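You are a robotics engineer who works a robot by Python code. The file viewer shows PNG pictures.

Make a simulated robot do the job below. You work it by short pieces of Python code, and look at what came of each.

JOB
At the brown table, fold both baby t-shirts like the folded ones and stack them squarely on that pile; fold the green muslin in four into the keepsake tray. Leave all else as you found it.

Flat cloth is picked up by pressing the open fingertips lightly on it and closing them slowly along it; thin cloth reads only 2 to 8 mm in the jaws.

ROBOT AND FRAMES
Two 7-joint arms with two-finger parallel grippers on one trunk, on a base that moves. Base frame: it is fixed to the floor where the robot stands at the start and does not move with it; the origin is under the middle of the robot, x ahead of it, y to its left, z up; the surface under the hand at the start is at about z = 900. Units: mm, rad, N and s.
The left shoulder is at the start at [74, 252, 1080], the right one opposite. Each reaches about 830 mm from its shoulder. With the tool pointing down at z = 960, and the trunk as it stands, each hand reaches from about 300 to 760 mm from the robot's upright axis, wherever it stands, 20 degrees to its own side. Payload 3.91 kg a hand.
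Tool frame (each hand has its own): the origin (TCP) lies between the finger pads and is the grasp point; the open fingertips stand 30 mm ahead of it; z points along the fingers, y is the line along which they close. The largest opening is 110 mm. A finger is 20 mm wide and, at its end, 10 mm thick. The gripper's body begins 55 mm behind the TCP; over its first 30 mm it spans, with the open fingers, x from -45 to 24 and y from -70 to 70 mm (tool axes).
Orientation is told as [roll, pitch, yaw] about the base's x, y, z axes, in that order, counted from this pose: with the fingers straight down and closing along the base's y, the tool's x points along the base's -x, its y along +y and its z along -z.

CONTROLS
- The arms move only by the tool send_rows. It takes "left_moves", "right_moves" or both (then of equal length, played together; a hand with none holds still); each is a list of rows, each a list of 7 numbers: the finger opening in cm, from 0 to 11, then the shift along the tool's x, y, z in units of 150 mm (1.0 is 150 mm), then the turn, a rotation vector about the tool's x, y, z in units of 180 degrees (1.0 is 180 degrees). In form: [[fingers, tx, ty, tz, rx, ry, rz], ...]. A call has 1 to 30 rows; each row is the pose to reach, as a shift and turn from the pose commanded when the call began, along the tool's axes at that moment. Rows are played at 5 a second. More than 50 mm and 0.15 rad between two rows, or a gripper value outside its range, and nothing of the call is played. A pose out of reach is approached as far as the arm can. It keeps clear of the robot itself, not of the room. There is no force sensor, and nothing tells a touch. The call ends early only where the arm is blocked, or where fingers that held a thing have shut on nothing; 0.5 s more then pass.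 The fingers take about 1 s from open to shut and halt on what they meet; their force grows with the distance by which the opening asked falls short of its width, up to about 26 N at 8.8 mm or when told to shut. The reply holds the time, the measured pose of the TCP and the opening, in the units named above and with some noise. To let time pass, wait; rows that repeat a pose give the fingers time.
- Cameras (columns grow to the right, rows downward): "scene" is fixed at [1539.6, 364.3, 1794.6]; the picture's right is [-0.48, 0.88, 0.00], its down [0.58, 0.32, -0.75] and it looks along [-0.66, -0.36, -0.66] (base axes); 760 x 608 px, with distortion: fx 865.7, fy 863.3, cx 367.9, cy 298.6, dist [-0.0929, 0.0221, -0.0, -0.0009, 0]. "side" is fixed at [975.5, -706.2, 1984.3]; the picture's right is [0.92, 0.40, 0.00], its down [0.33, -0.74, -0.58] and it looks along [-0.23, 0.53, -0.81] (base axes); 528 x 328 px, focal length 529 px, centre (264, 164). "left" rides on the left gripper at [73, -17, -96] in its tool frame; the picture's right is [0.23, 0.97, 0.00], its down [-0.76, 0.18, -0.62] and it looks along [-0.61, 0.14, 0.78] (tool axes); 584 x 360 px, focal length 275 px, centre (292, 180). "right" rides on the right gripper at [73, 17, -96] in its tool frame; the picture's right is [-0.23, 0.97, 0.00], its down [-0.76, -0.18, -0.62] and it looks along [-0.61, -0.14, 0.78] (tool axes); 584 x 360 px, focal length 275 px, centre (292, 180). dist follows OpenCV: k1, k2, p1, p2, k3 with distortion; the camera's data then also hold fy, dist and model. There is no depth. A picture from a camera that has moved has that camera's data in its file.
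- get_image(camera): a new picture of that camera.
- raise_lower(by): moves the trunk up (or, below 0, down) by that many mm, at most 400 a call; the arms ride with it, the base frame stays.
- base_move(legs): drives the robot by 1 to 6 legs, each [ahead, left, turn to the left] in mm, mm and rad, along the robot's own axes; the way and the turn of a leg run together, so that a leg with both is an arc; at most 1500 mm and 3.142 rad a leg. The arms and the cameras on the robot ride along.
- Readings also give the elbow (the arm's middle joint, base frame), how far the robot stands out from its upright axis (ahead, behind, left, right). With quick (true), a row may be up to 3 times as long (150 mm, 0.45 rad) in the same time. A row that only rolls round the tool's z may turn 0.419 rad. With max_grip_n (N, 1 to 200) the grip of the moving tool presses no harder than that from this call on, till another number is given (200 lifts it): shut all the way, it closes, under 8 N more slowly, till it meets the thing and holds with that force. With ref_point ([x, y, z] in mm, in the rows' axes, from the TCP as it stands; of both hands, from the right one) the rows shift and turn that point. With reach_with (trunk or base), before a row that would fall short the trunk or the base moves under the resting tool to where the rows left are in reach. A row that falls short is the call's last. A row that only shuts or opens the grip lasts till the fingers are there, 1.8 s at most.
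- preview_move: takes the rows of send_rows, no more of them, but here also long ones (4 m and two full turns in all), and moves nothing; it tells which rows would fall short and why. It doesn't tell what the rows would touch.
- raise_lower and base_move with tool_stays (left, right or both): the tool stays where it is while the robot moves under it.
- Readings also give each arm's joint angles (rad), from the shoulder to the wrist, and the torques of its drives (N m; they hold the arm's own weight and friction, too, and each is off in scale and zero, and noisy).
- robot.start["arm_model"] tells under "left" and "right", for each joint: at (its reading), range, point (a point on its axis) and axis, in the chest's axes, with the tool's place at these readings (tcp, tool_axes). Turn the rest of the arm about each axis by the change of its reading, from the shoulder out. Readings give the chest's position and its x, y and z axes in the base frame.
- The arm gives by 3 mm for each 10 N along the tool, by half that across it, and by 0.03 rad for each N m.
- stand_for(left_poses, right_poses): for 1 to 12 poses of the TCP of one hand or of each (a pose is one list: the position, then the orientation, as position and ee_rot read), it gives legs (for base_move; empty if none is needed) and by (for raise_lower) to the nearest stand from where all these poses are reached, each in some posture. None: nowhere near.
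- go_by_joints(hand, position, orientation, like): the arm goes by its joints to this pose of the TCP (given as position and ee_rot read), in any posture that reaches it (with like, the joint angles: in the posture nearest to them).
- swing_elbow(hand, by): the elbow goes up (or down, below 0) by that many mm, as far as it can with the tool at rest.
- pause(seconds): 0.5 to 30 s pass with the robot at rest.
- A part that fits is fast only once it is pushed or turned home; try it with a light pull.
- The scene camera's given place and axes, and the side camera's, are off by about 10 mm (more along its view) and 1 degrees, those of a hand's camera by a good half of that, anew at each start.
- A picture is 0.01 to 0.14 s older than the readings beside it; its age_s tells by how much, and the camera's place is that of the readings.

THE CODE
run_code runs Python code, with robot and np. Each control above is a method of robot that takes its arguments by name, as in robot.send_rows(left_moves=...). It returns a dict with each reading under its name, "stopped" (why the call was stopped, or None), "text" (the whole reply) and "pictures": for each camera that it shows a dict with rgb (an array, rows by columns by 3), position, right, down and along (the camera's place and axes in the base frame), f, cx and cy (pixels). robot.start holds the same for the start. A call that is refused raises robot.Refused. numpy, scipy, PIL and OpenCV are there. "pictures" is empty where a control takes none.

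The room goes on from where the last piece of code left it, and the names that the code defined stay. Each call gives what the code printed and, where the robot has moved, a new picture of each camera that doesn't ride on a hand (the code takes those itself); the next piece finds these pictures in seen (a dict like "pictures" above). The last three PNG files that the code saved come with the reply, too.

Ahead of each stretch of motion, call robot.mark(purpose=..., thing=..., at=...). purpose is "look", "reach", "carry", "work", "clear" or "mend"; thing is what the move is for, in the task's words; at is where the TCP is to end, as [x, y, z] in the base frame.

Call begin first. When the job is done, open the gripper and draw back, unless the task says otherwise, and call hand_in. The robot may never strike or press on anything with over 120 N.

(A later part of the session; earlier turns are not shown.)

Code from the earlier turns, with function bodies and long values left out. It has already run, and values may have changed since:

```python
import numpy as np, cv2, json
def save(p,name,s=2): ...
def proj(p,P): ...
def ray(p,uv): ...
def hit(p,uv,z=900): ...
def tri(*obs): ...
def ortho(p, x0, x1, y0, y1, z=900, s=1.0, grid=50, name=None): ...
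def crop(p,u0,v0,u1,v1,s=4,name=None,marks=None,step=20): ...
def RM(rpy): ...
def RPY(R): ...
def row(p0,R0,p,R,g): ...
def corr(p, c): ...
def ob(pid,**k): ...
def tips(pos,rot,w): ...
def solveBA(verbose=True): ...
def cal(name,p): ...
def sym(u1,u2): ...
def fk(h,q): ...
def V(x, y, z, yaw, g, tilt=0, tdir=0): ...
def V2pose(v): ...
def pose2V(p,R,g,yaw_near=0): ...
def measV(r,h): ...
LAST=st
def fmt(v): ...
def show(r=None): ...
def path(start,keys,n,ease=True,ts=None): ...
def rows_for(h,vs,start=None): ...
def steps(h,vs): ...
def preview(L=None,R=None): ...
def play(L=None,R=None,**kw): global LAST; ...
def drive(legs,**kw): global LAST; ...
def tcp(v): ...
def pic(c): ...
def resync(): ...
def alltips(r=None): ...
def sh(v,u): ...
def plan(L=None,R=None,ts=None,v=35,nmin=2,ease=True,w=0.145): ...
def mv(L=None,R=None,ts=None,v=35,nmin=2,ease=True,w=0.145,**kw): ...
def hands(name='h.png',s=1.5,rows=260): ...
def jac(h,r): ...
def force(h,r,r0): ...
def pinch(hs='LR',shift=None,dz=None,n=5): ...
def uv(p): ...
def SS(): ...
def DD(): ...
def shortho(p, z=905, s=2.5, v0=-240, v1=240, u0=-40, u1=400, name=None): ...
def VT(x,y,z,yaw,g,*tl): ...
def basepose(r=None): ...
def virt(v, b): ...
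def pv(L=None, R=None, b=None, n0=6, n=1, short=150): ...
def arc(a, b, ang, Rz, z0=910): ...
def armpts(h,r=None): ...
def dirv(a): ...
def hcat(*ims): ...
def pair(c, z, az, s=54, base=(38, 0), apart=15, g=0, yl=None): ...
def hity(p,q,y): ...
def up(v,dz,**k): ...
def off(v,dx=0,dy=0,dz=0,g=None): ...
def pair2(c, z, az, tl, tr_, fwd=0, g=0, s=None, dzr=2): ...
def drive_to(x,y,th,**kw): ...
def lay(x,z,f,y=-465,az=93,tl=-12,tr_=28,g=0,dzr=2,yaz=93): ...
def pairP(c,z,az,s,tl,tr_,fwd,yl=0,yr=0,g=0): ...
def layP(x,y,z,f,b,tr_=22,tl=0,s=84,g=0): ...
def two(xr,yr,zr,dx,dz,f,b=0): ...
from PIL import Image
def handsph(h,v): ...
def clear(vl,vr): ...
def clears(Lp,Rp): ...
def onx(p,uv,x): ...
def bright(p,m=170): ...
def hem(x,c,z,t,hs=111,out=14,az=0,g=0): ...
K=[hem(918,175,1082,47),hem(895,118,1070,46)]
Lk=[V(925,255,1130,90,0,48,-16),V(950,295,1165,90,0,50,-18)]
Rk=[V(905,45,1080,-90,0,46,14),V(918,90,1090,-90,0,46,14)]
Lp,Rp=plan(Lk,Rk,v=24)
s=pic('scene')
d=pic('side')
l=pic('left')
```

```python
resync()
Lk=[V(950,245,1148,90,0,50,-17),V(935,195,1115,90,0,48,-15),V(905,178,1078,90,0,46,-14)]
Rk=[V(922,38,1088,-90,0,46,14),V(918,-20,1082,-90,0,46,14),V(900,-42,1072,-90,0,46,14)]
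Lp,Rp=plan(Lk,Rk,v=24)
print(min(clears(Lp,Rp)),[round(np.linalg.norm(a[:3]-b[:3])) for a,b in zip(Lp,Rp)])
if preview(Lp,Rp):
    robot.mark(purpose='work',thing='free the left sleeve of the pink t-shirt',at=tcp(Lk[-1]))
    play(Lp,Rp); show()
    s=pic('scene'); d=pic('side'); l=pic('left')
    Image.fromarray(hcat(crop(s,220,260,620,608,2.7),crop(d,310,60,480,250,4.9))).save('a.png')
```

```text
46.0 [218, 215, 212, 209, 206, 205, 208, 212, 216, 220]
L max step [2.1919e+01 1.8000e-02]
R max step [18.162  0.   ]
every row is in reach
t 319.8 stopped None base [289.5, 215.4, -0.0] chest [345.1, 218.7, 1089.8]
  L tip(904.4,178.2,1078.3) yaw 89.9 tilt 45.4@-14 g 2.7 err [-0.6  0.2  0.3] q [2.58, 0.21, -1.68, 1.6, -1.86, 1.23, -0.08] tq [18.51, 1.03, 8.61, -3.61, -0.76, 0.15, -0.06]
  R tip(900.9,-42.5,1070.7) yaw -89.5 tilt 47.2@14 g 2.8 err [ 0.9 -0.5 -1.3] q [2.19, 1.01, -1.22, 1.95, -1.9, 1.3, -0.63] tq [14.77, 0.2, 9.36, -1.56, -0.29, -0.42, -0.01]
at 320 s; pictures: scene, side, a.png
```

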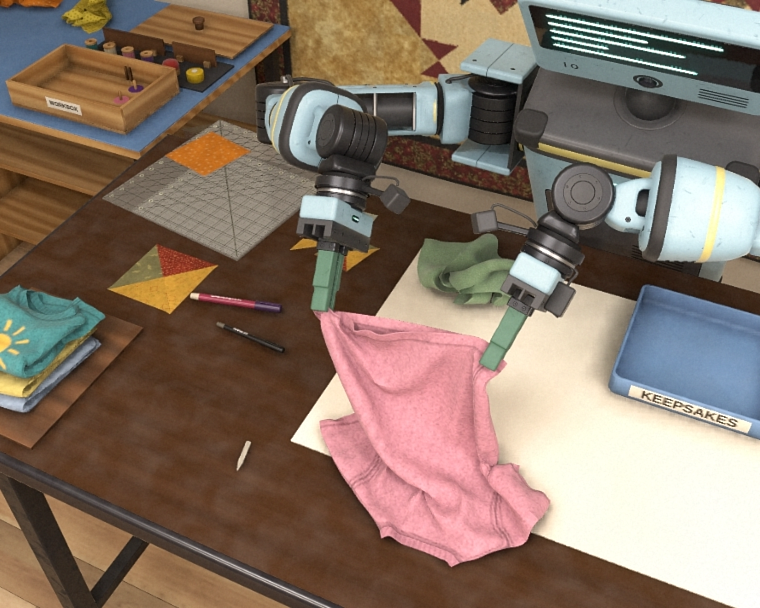

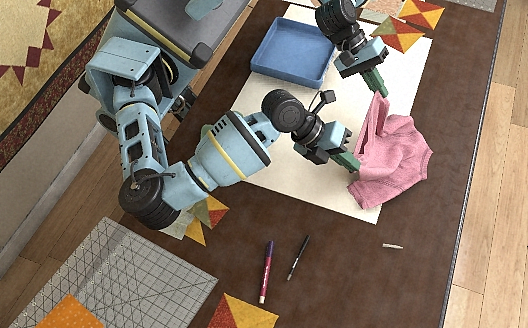

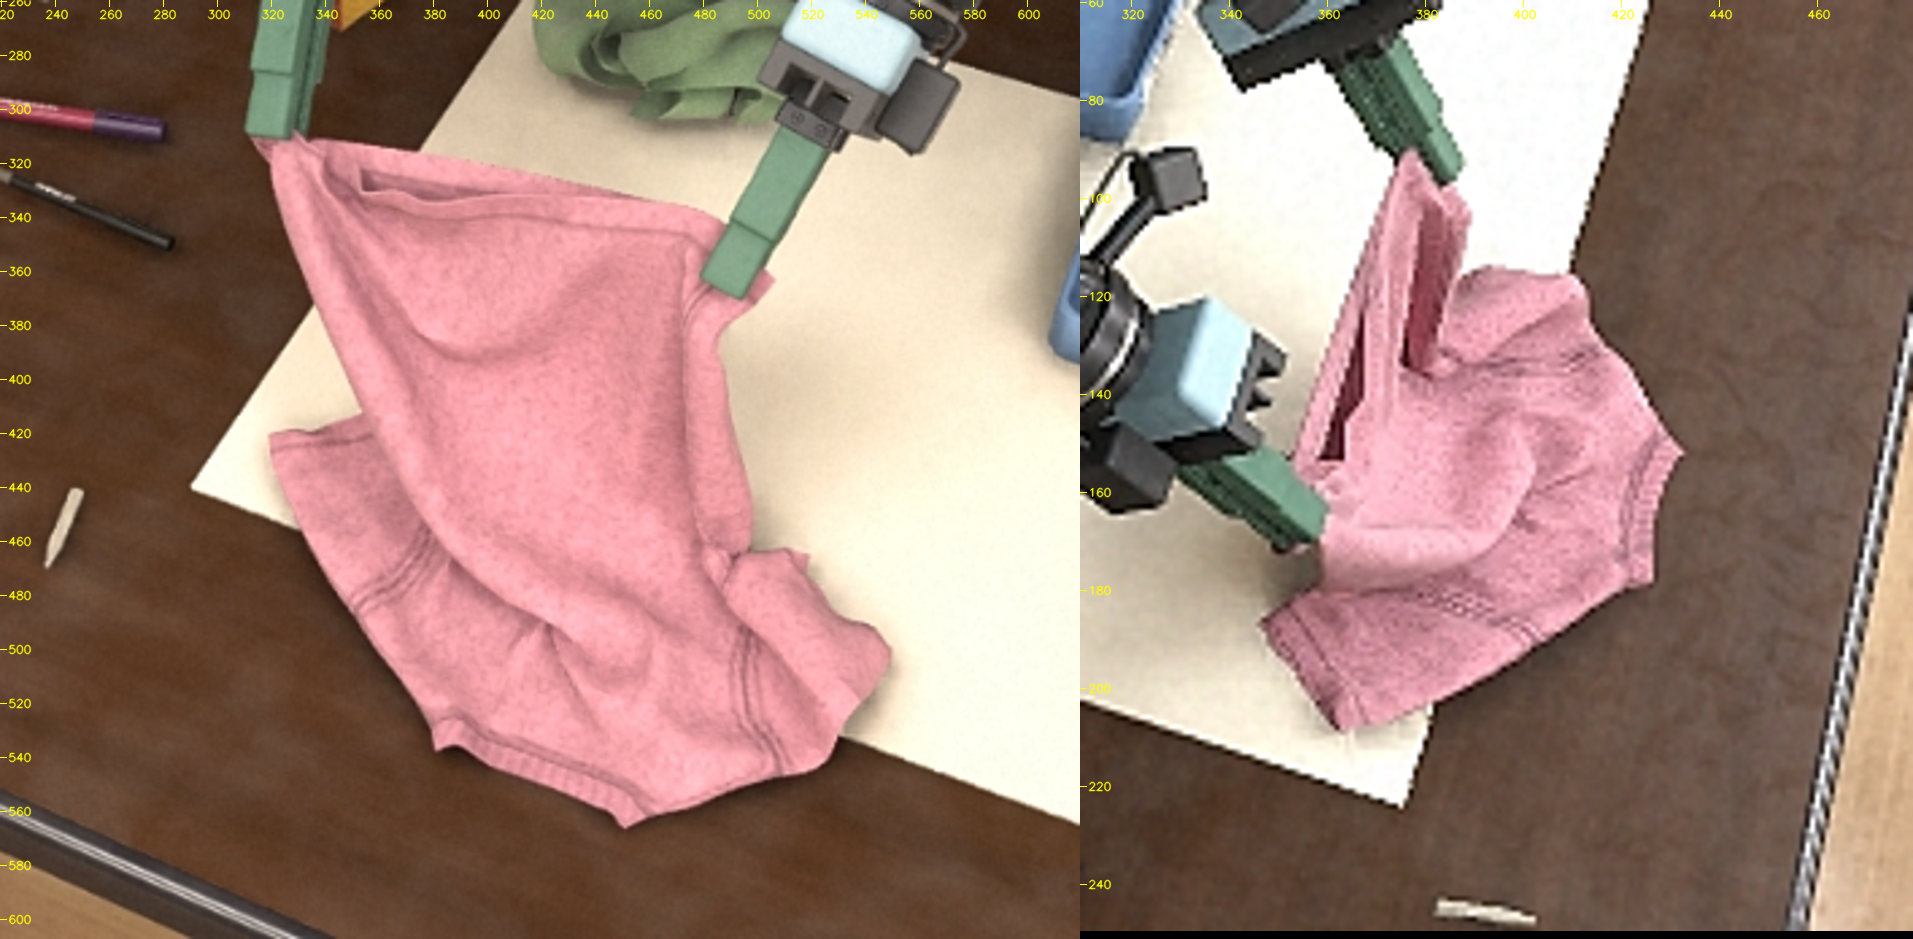

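```python
resync()
K=[hem(862,95,1035,42,out=16),hem(805,115,985,34,out=20),hem(760,124,942,25,out=27),hem(732,125,917,20,out=34)]
Lk=[k[0] for k in K];Rk=[k[1] for k in K]
Lp,Rp=plan(Lk,Rk,v=26)
print(len(Lp),min(clears(Lp,Rp)))
if preview(Lp,Rp):
    robot.mark(purpose='carry',thing='lay the pink t-shirt out flat',at=tcp(Rk[-1]))
    play(Lp,Rp); show()
    l,r_=hands('c.png',rows=300)
    s=pic('scene'); d=pic('side')
    Image.fromarray(hcat(crop(s,260,260,640,590,2.8),crop(d,280,70,460,240,5.2))).save('a.png')
    Image.fromarray(hcat(ortho(s,660,1100,-110,370,z=908,s=1.8),ortho(d,660,1100,-110,370,z=908,s=1.8))).save('b.png')
```

```text
12 55.0
L max step [24.179  0.065]
R max step [23.412  0.063]
every row is in reach
t 322.9 stopped None base [289.5, 215.4, -0.0] chest [344.9, 218.6, 1089.9]
  L tip(729.8,235.7,918.6) yaw 90.1 tilt 19.5@-34 g 2.7 err [-2.2 -0.3  1.6] q [2.41, 0.43, -1.72, 2.12, -1.66, 1.26, 0.16] tq [16.37, -0.32, 7.88, -1.82, -0.35, 0.03, -0.03]
  R tip(734.4,13.4,914.9) yaw -89.4 tilt 21.1@34 g 2.8 err [ 2.4 -0.6 -2.1] q [2.05, 1.07, -1.34, 2.33, -1.71, 1.43, -0.32] tq [11.04, 1.54, 7.69, -0.41, -0.16, -0.11, 0.03]
at 323 s; pictures: scene, side, c.png, a.png, b.png
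```

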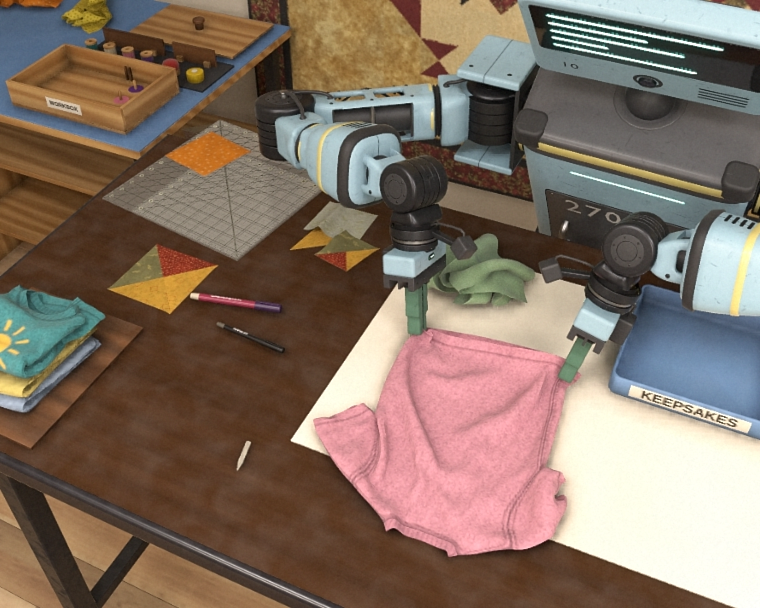

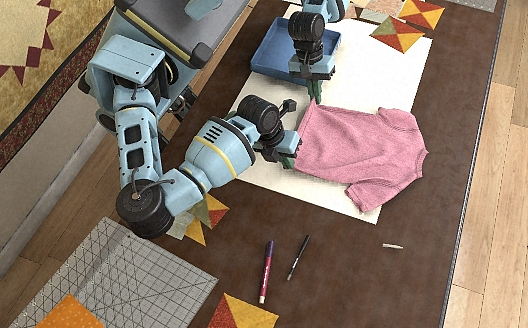

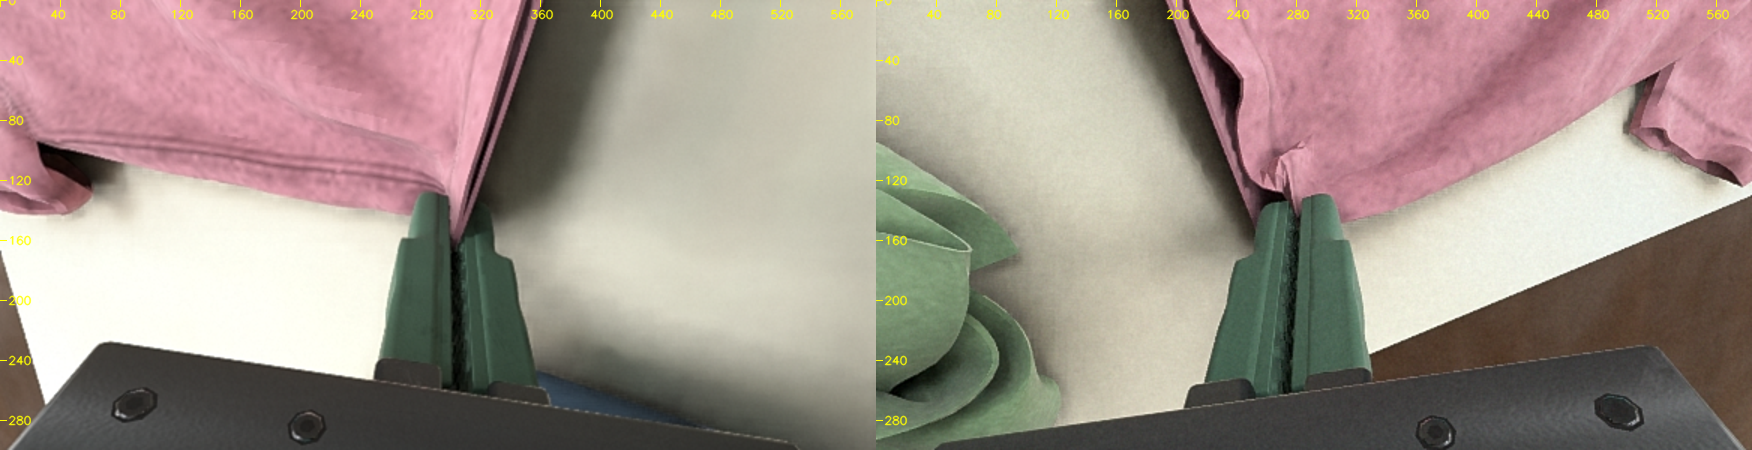

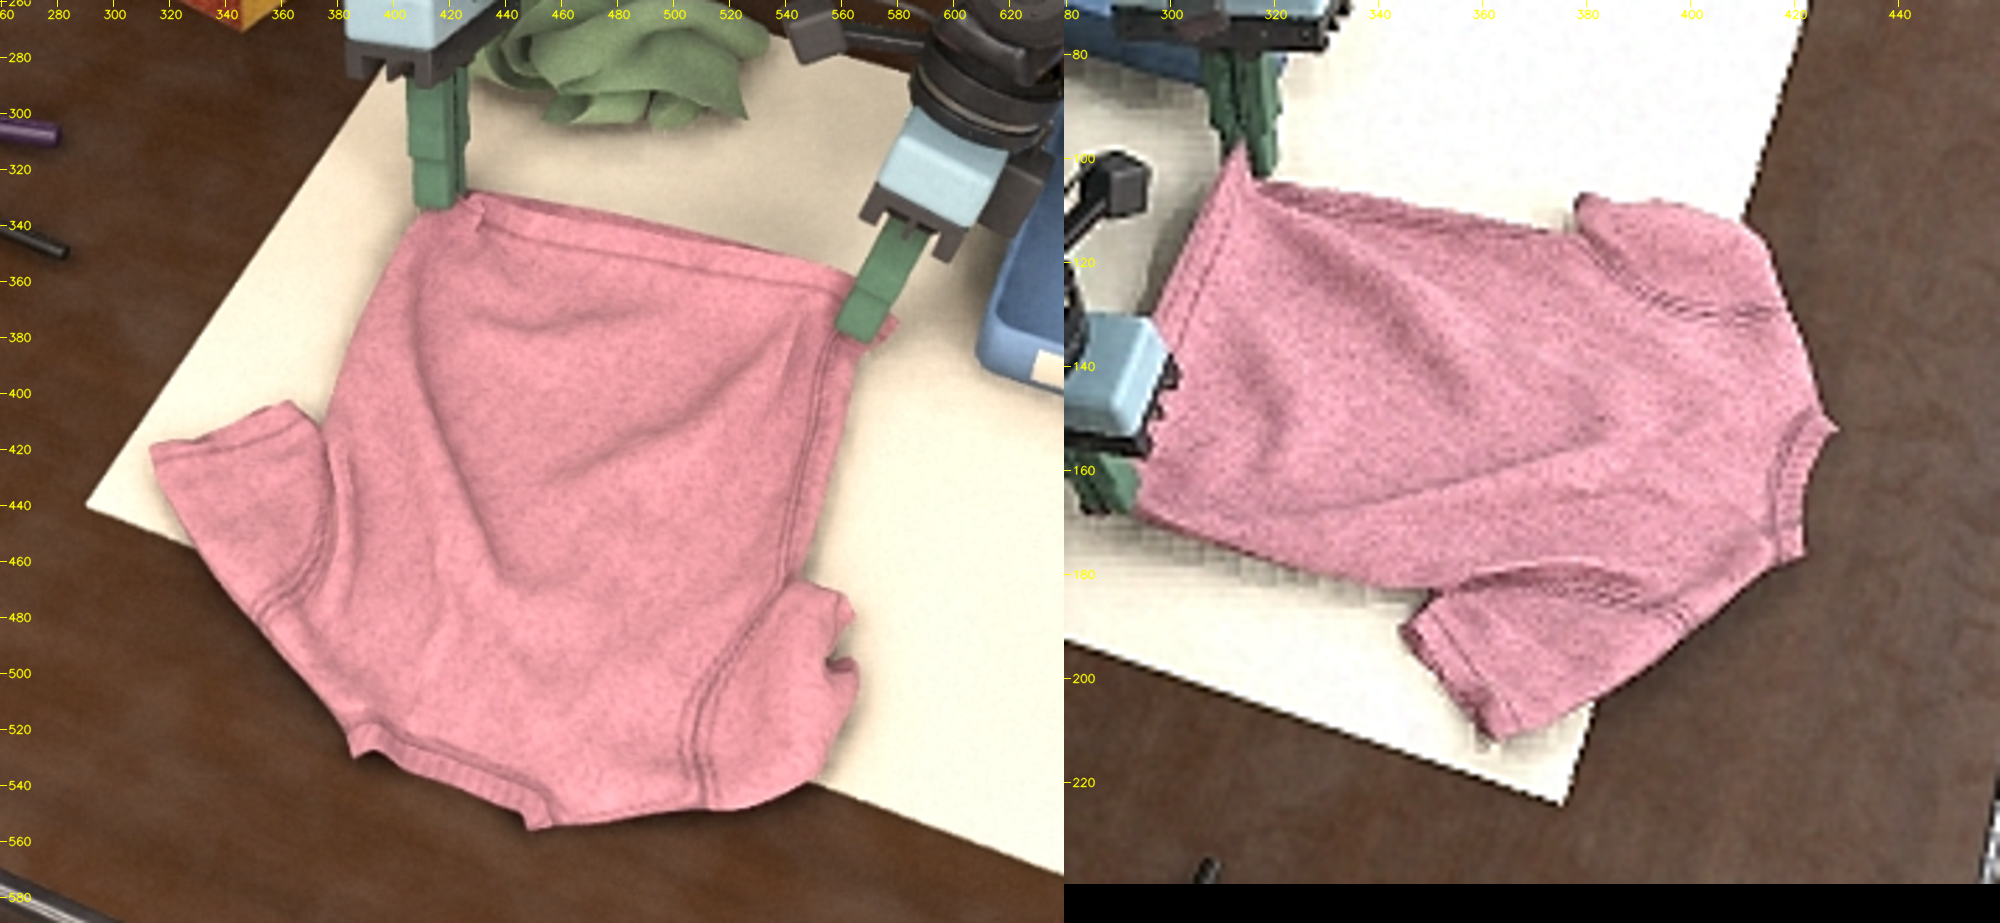

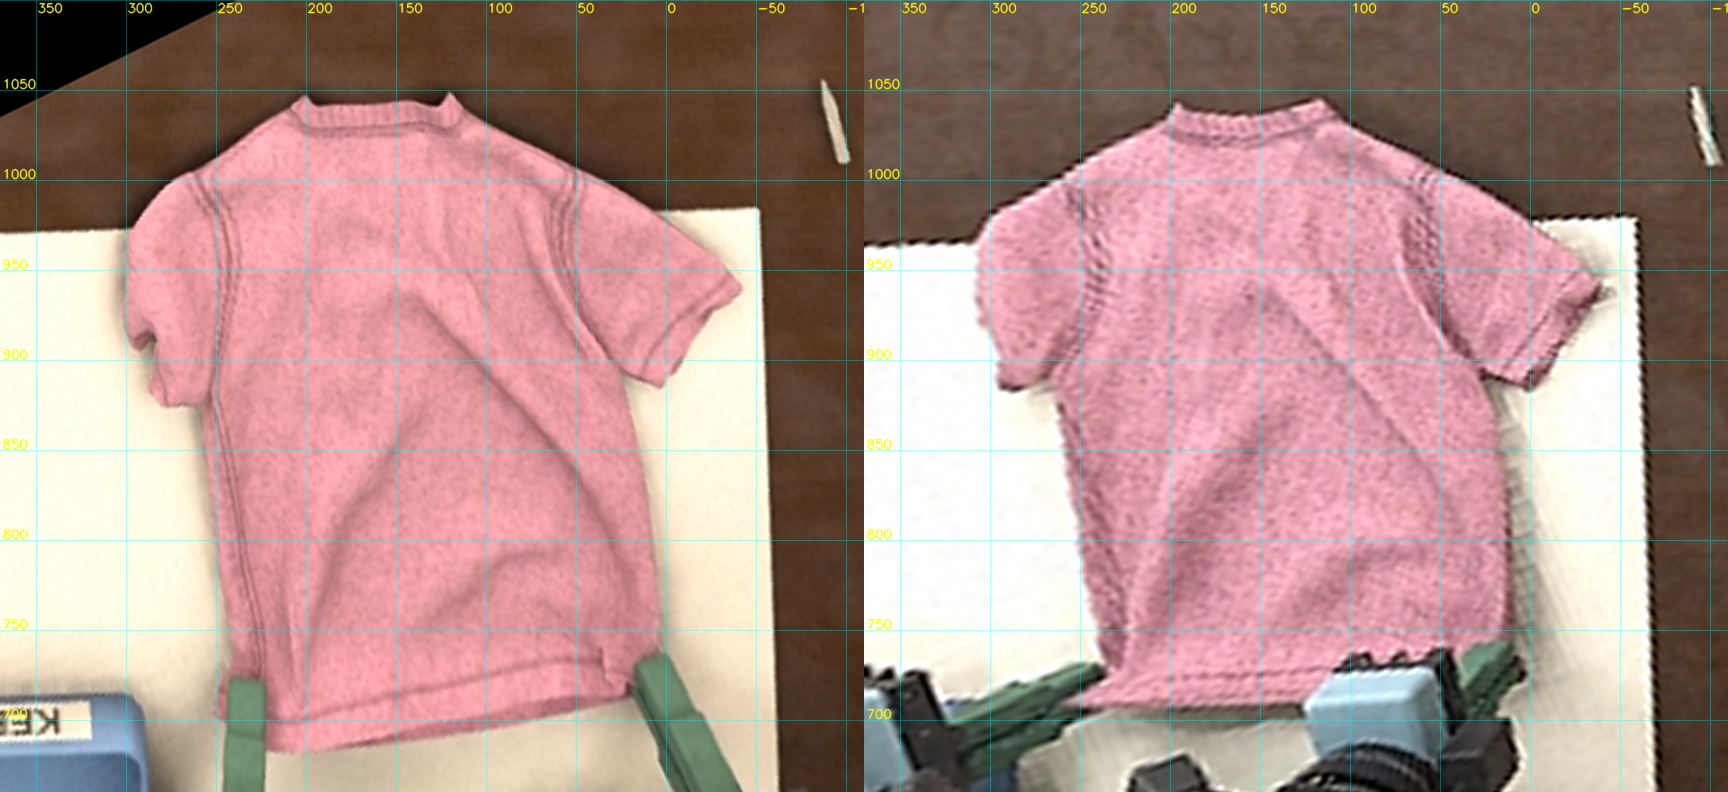

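```python
resync()
Lk=[V(726,236,911,90,0,19,-34),V(722,236,912,90,26,17,-34),V(718,238,945,82,28,15,-34),V(830,272,985,45,34,8,-25),V(938,290,965,6,38,4,0)]
Rk=[V(731,13,910,-90,0,20,34),V(727,13,911,-90,26,18,34),V(722,16,945,-82,28,15,34),V(724,115,970,-40,30,10,40),V(728,232,950,6,30,8,20)]
Lp,Rp=plan(Lk,Rk,ts=[0,1.2,3.5,6,11,16.5],v=34,ease=False,w=0.149)
print(len(Lp),clears(Lp,Rp))
if min(clears(Lp,Rp))>20 and preview(Lp,Rp):
    robot.mark(purpose='reach',thing='left sleeve and left hem corner of the pink t-shirt',at=tcp(Lk[-1]))
    play(Lp,Rp); show()
    l,r_=hands('c.png',rows=300)
    s=pic('scene'); d=pic('side')
    Image.fromarray(hcat(ortho(s,660,1100,-110,370,z=908,s=1.8),ortho(d,660,1100,-110,370,z=908,s=1.8))).save('b.png')
    Image.fromarray(hcat(ortho(l,850,1030,200,350,z=912,s=5,grid=20),ortho(r_,660,840,150,300,z=906,s=5,grid=20))).save('a.png')
```

```text
19 [59.0, 58.0, 55.0, 53.0, 49.0, 45.0, 40.0, 32.0, 25.0, 25.0, 38.0, 38.0, 31.0, 27.0, 22.0, 25.0, 34.0, 49.0, 67.0]
L max step [28.09  0.13]
R max step [22.611  0.147]
every row is in reach
t 327.7 stopped None base [289.4, 215.4, -0.0] chest [345.1, 218.7, 1089.4]
  L tip(939.6,290.8,963.4) yaw 5.8 tilt 3.7@2 g 37.9 err [ 1.6  0.8 -1.6] q [2.33, 0.13, -1.64, 0.92, -1.42, 1.62, -2.26] tq [22.9, -0.66, 6.55, -1.21, -0.23, 0.12, -0.06]
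  R tip(726.0,232.4,950.8) yaw 6.6 tilt 8.8@19 g 28.6 err [-2.   0.4  0.8] q [2.22, 0.24, -1.41, 1.87, -1.56, 1.67, -1.62] tq [15.49, 1.27, 9.18, -0.89, 0.06, -0.06, 0.12]
at 328 s; pictures: scene, side, c.png, b.png, a.png
```

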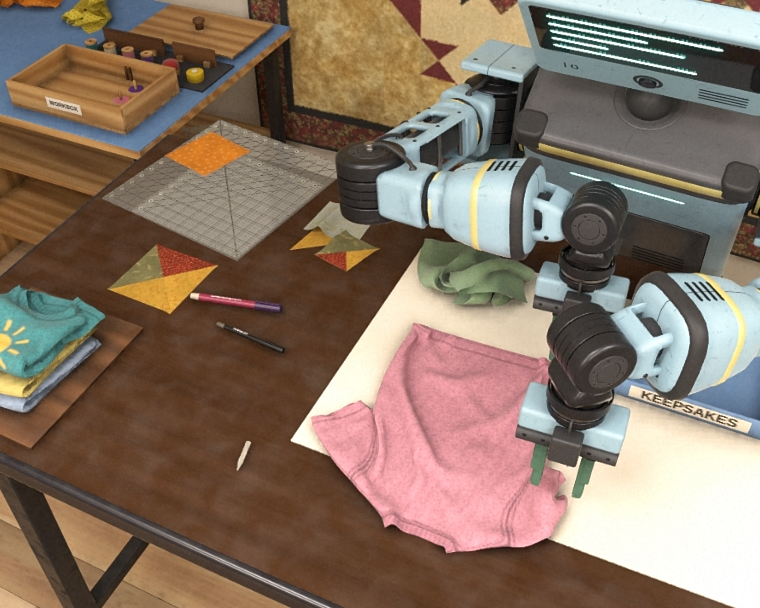

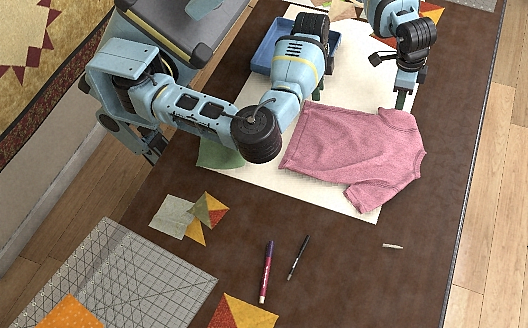

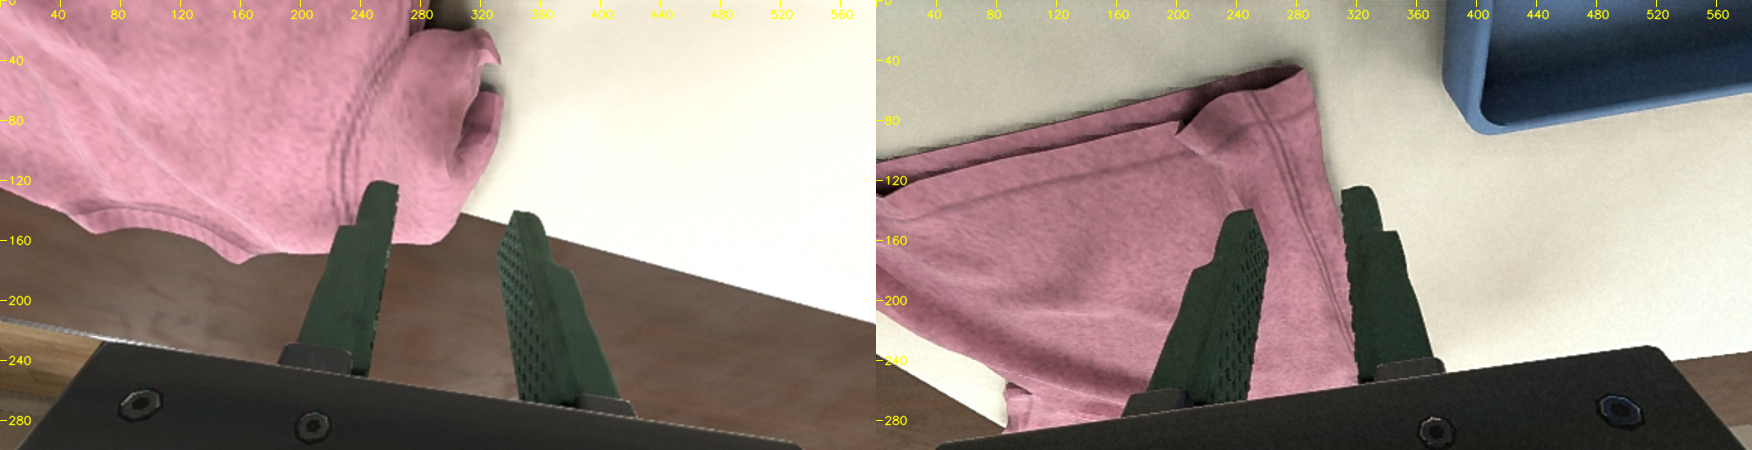

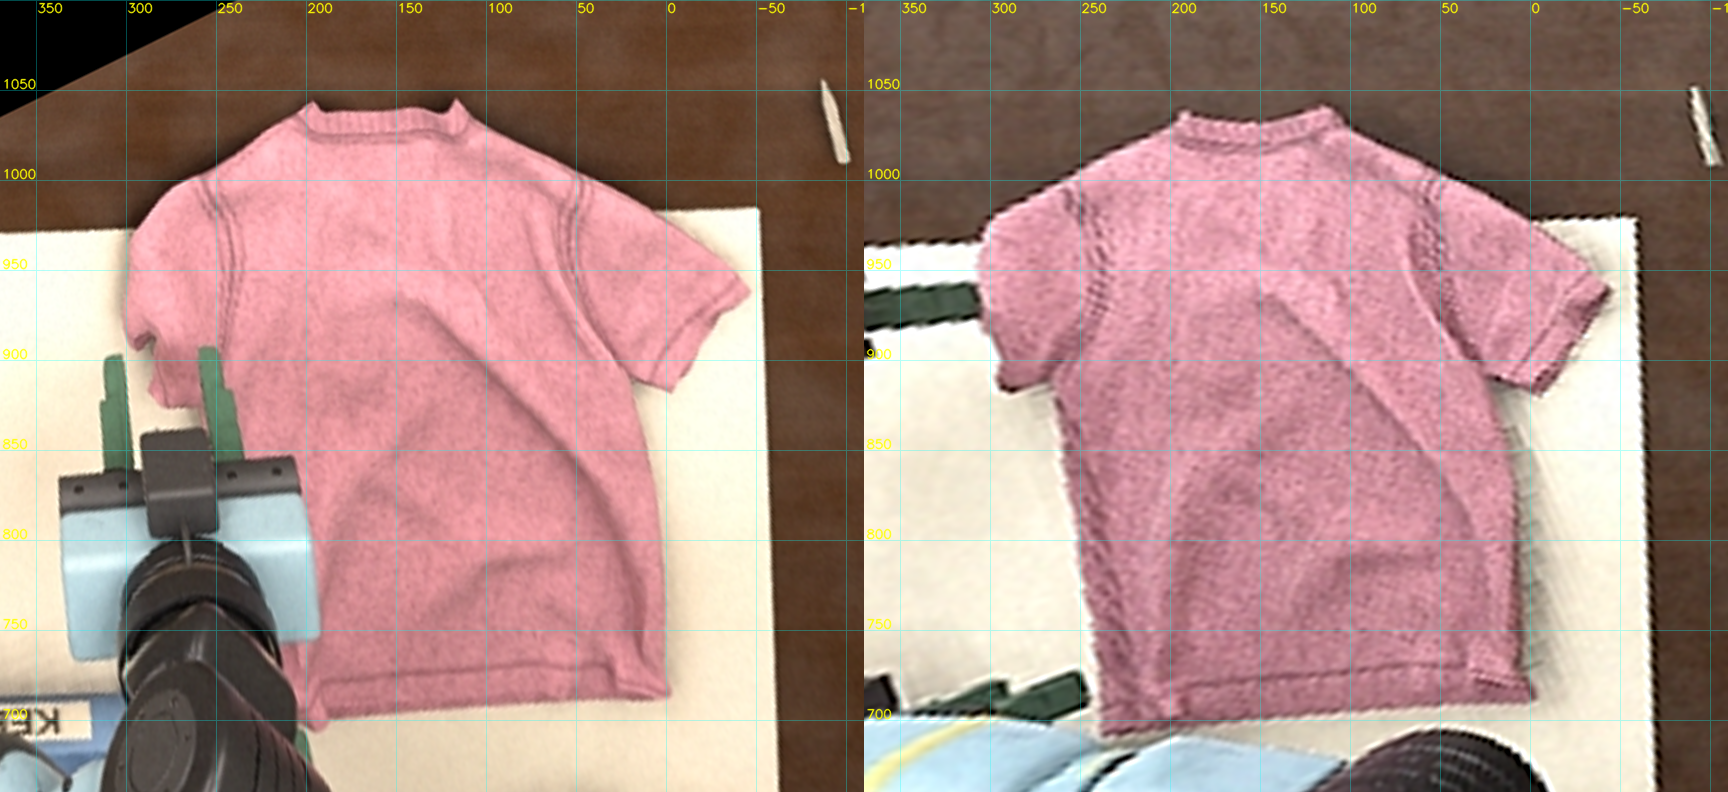

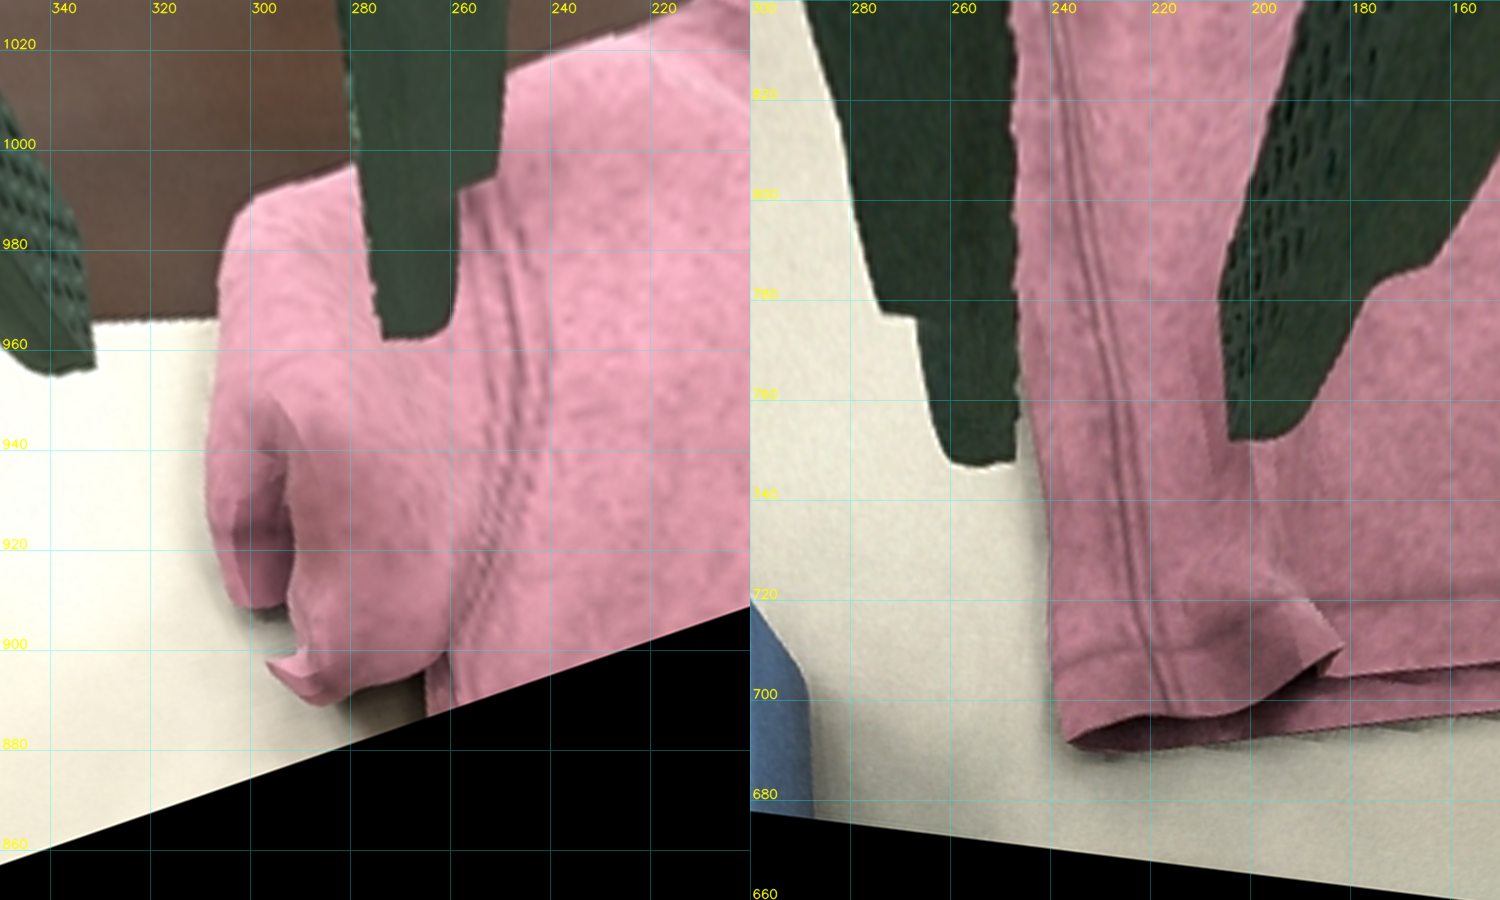

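```python
resync(); r0=LAST
Lk=[V(928,292,904,4,38,4,0)]; Rk=[V(706,228,902,5,30,8,5)]
Lp,Rp=plan(Lk,Rk,v=18)
print(clears(Lp,Rp))
if preview(Lp,Rp):
    robot.mark(purpose='reach',thing='left sleeve and left hem corner of the pink t-shirt',at=tcp(Lk[-1]))
    play(Lp,Rp); show(); print(force('L',LAST,r0),force('R',LAST,r0))
    l1,r1=hands('b.png',rows=240)
```

```text
[72.0, 74.0, 76.0, 78.0]
L max step [1.7958e+01 1.0000e-02]
R max step [1.5708e+01 1.2000e-02]
every row is in reach
t 329.1 stopped None base [289.5, 215.4, -0.0] chest [344.6, 218.7, 1089.5]
  L tip(927.9,291.7,908.0) yaw 3.9 tilt 3.7@-7 g 37.9 err [-0.1 -0.3  4. ] q [2.25, 0.2, -1.67, 1.06, -1.46, 1.53, -2.21] tq [17.72, -1.19, 5.41, -0.6, -0.06, 0.53, 0.0]
  R tip(707.2,228.4,904.2) yaw 5.4 tilt 9.0@6 g 28.6 err [1.2 0.4 2.2] q [2.16, 0.24, -1.49, 1.96, -1.65, 1.65, -1.52] tq [13.96, 0.19, 7.23, -0.62, 0.45, -0.01, 0.09]
[1.3 0.6 7.9] [ 1.1 -1.1  5.1]
at 329 s; pictures: scene, side, b.png
```

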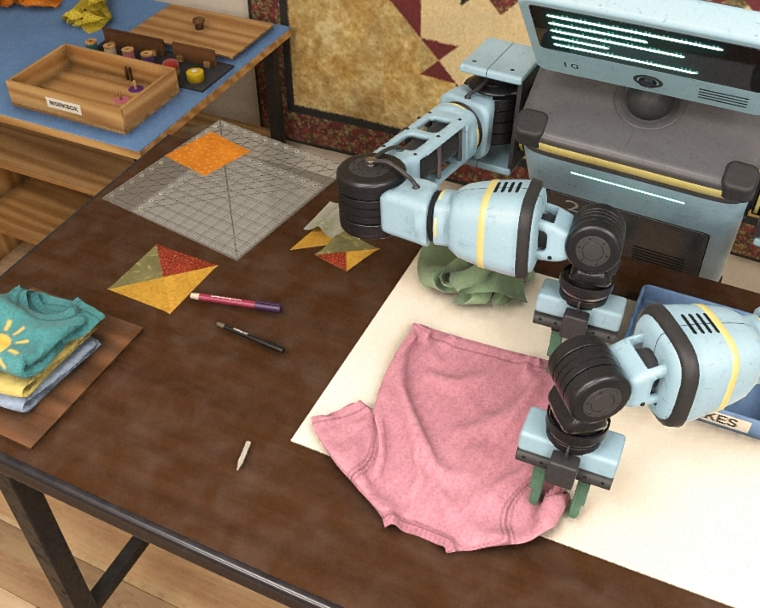

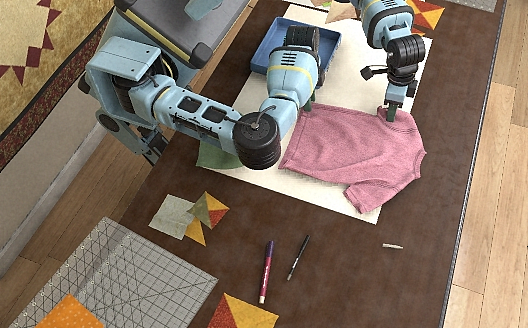

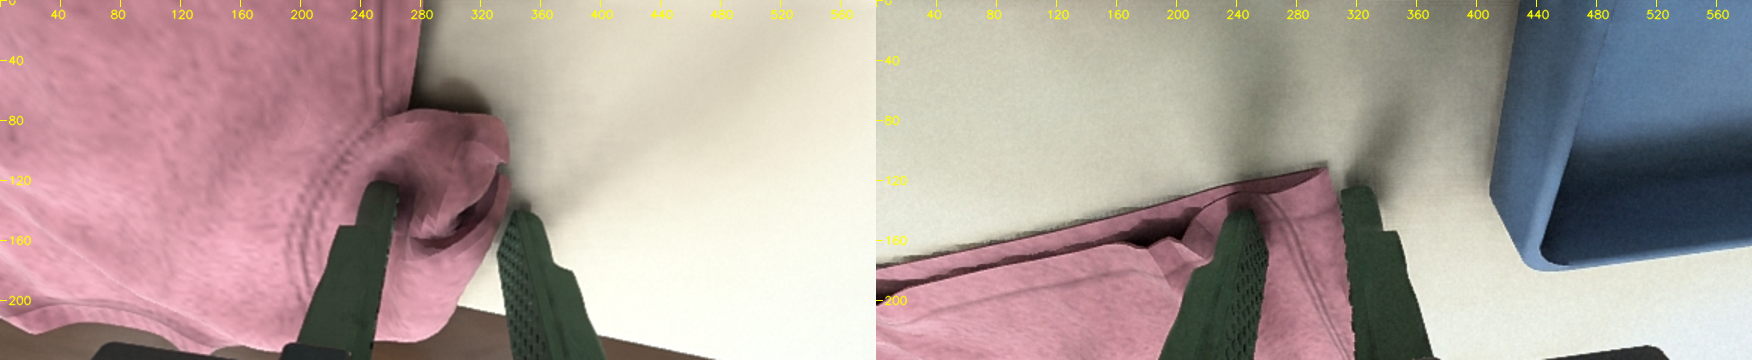

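```python
pinch('LR',shift={'L':12*dirv(-86),'R':7*dirv(-85)}); show()
Lk=[V(930,268,940,4,0,5,-10),V(934,222,968,4,0,7,-20),V(938,180,955,4,0,9,-25),V(940,158,930,4,0,11,-28)]
Rk=[V(706,217,920,5,0,9,15),V(708,198,936,5,0,10,30),V(710,178,932,5,0,12,45),V(711,166,922,5,0,13,50)]
Lp,Rp=plan(Lk,Rk,ts=[0,1,2,3,3.8],v=22)
print(clears(Lp,Rp))
if measV(LAST,'L')[6]>1.5 and measV(LAST,'R')[6]>1.5 and preview(Lp,Rp):
    robot.mark(purpose='work',thing='fold in the left side of the pink t-shirt',at=tcp(Lk[-1]))
    play(Lp,Rp); show()
l,r_=hands('c.png',rows=300)
s=pic('scene'); d=pic('side')
Image.fromarray(hcat(ortho(s,660,1100,-110,370,z=912,s=1.8),ortho(d,660,1100,-110,370,z=912,s=1.8))).save('b.png')
```

```text
t 330.8 stopped None base [289.5, 215.5, -0.0] chest [344.1, 219.0, 1089.3]
  L tip(928.5,281.0,908.2) yaw 4.0 tilt 3.7@-2 g 5.2 err [-0.4  1.   4.2] q [2.25, 0.16, -1.66, 1.03, -1.47, 1.53, -2.21] tq [18.52, -2.22, 5.57, -0.45, -0.09, -0.18, -0.09]
  R tip(706.9,222.1,904.4) yaw 5.5 tilt 9.1@7 g 5.0 err [0.3 1.1 2.4] q [2.16, 0.26, -1.49, 1.98, -1.65, 1.65, -1.52] tq [12.61, 0.91, 6.75, -0.38, 0.33, 0.22, -0.01]
[79.0, 79.0, 80.0, 80.0, 80.0, 79.0, 77.0, 76.0, 75.0, 73.0, 72.0, 71.0, 70.0, 69.0]
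L max step [1.9814e+01 1.4000e-02]
R max step [9.784 0.022]
every row is in reach
t 334.1 stopped None base [289.5, 215.4, -0.0] chest [344.9, 218.5, 1089.2]
  L tip(940.0,157.1,929.6) yaw 4.0 tilt 10.3@-30 g 5.0 err [-0.  -0.9 -0.4] q [2.26, -0.16, -1.62, 0.7, -1.48, 1.46, -2.21] tq [22.58, 0.85, 6.05, -0.27, -0.28, -0.13, 0.02]
  R tip(712.1,165.7,922.0) yaw 5.4 tilt 13.9@49 g 4.8 err [ 1.1 -0.3 -0. ] q [2.11, 0.54, -1.38, 2.15, -1.64, 1.55, -1.62] tq [14.24, 0.57, 8.7, -0.65, -0.02, -0.21, -0.04]
at 334 s; pictures: scene, side, c.png, b.png
```

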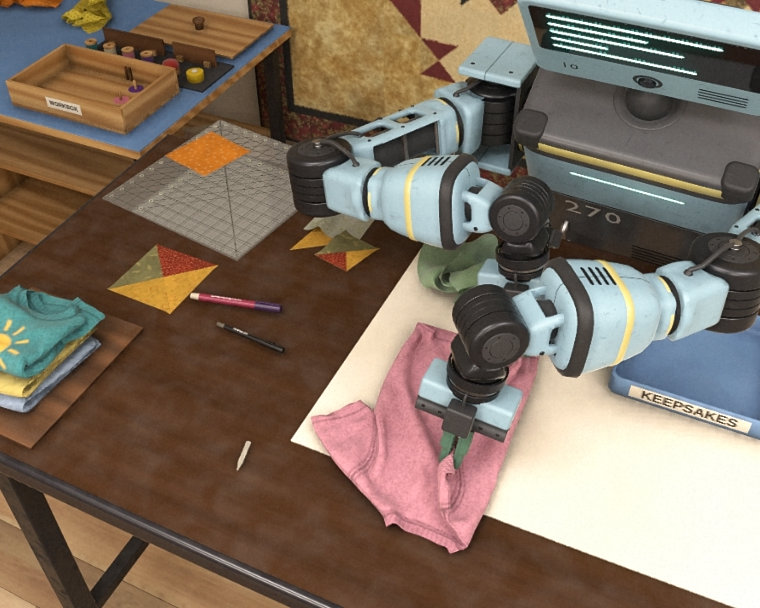

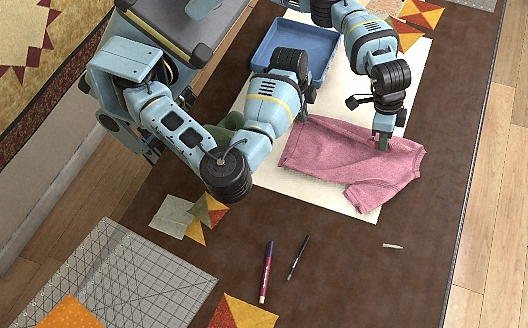

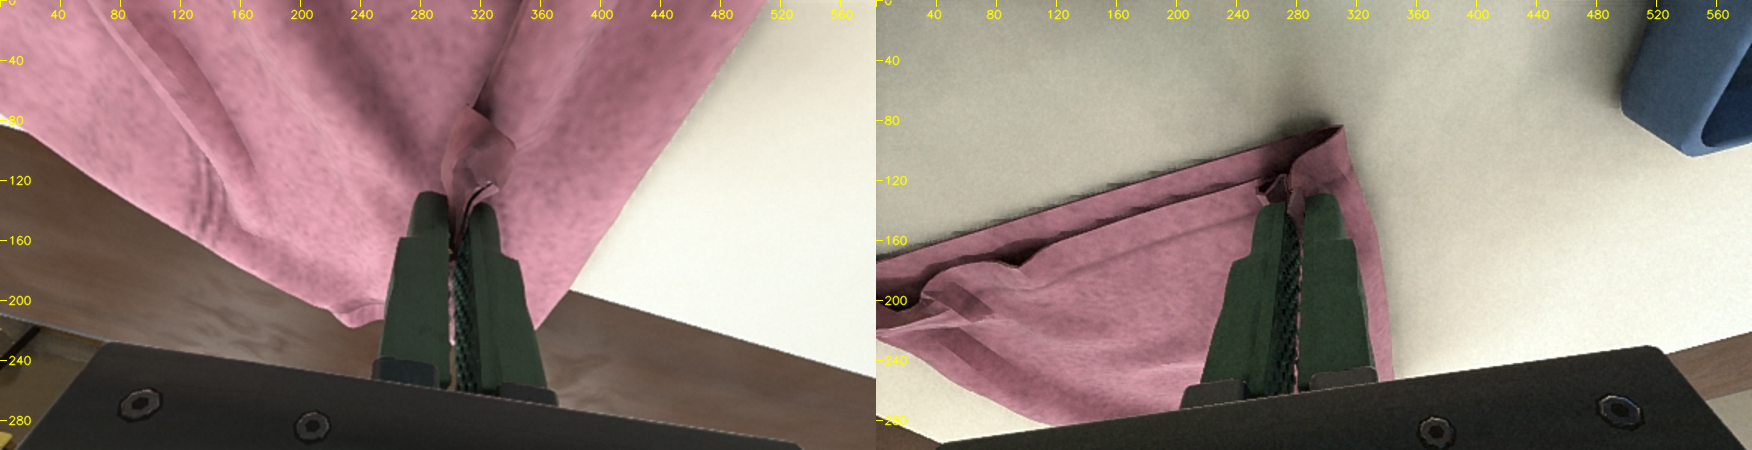

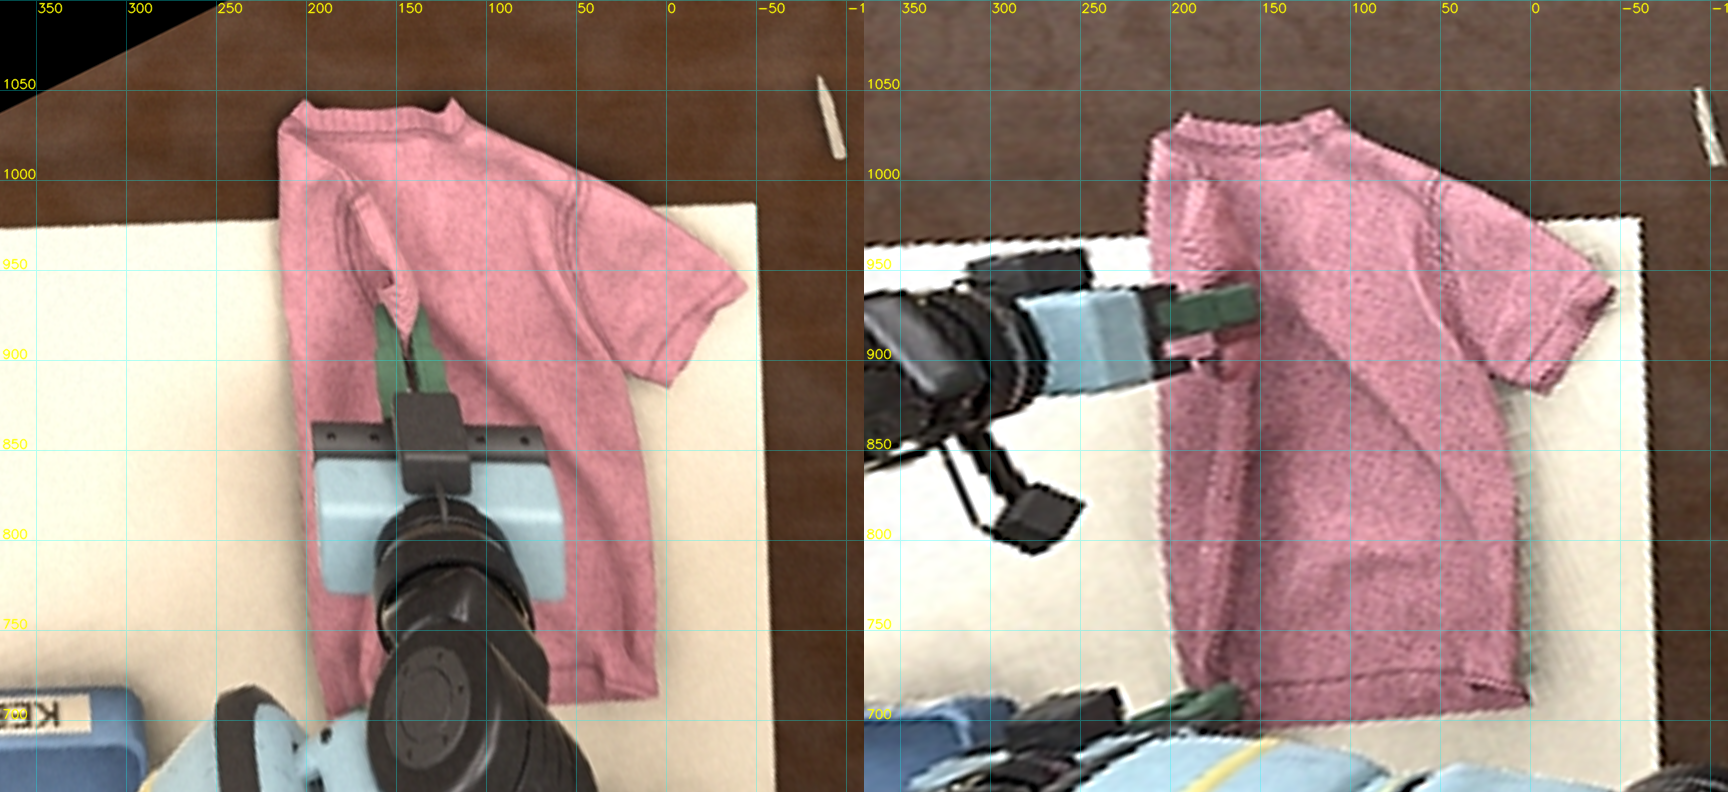

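```python
for b in [(305,85,0),(305,65,0)]:
    print(b,'L',pv([V(724,12,950,5,30,6,-20),V(724,12,904,5,30,6,-5),V(720,70,925,5,0,12,-50)],None,b=b,short=140))
    print(b,'R',pv(None,[V(912,-15,904,-35,30,0,0),V(905,80,990,-25,0,6,20),V(898,170,930,-10,0,12,30)],b=b,short=140))
```

```text
(305, 85, 0) L left hand would fall short: row 3, 4, 5, 6, 7, 8 (row 3: the arm would meet the other arm; short by 4.0 mm and 0.0 rad; another posture of t
(305, 85, 0) R right hand would fall short: row 4, 5, 6, 7, 8 (row 4: the arm would meet the other arm; short by 16.0 mm and 0.07 rad; the last pose is in 
(305, 65, 0) L left hand would fall short: row 4, 5, 6, 7, 8 (row 4: the arm would meet the other arm; short by 39.0 mm and 0.017 rad; another posture of t
(305, 65, 0) R right hand would fall short: row 4, 5, 6, 7, 8 (row 4: the arm would meet the other arm; short by 18.0 mm and 0.07 rad; the last pose is in
at 334 s; pictures: scene, side
```

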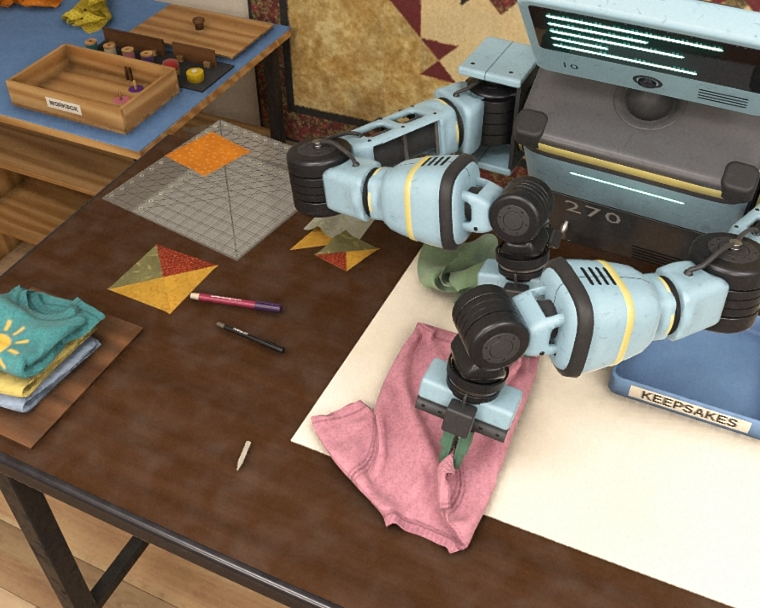

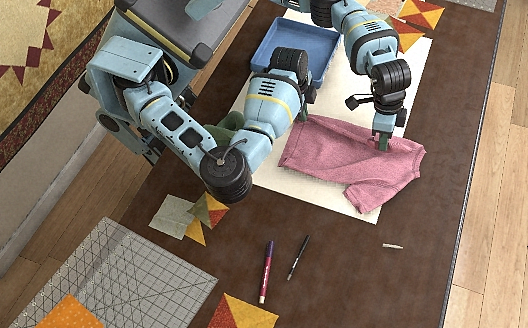

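```python
resync()
Lk=[V(939,165,922,4,0,10,-28),V(939,163,922,4,22,11,-28),V(945,105,922,4,22,18,-32),V(935,100,975,4,26,18,-32),V(880,190,1010,4,30,12,-25),V(790,275,1010,5,30,8,-20)]
Rk=[V(711,172,918,5,0,11,45),V(711,170,918,5,20,10,40),V(716,122,918,5,20,8,20),V(718,90,965,3,24,8,20),V(730,25,1005,-8,30,6,20),V(815,20,1010,-22,30,3,20)]
Lp,Rp=plan(Lk,Rk,ts=[0,1.2,3.6,7,9.5,13,16.5],v=36,ease=False,nmin=16)
print(len(Lp),clears(Lp,Rp))
if min(clears(Lp,Rp))>20 and preview(Lp,Rp):
    robot.mark(purpose='clear',thing='left side of the pink t-shirt',at=tcp(Lk[-1]))
    play(Lp,Rp); show()
    s=pic('scene'); d=pic('side')
    Image.fromarray(hcat(ortho(s,660,1100,-110,370,z=912,s=1.8),ortho(d,660,1100,-110,370,z=912,s=1.8))).save('b.png')
    crop(s,290,300,580,570,4.5,'a.png')
```

```text
18 [69.0, 68.0, 67.0, 66.0, 62.0, 57.0, 53.0, 52.0, 51.0, 46.0, 39.0, 26.0, 35.0, 61.0, 81.0, 88.0, 98.0, 122.0]
L max step [34.821  0.046]
R max step [31.148  0.071]
left hand would fall short: row 9, 10, 11 (row 9: the arm would meet the robot's body; short by 19.0 mm and 0.0 rad; another posture of the arm reaches the last pose; with reach_with the robot looks for a place from which the rows are in reach)
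at 334 s; pictures: scene, side
```

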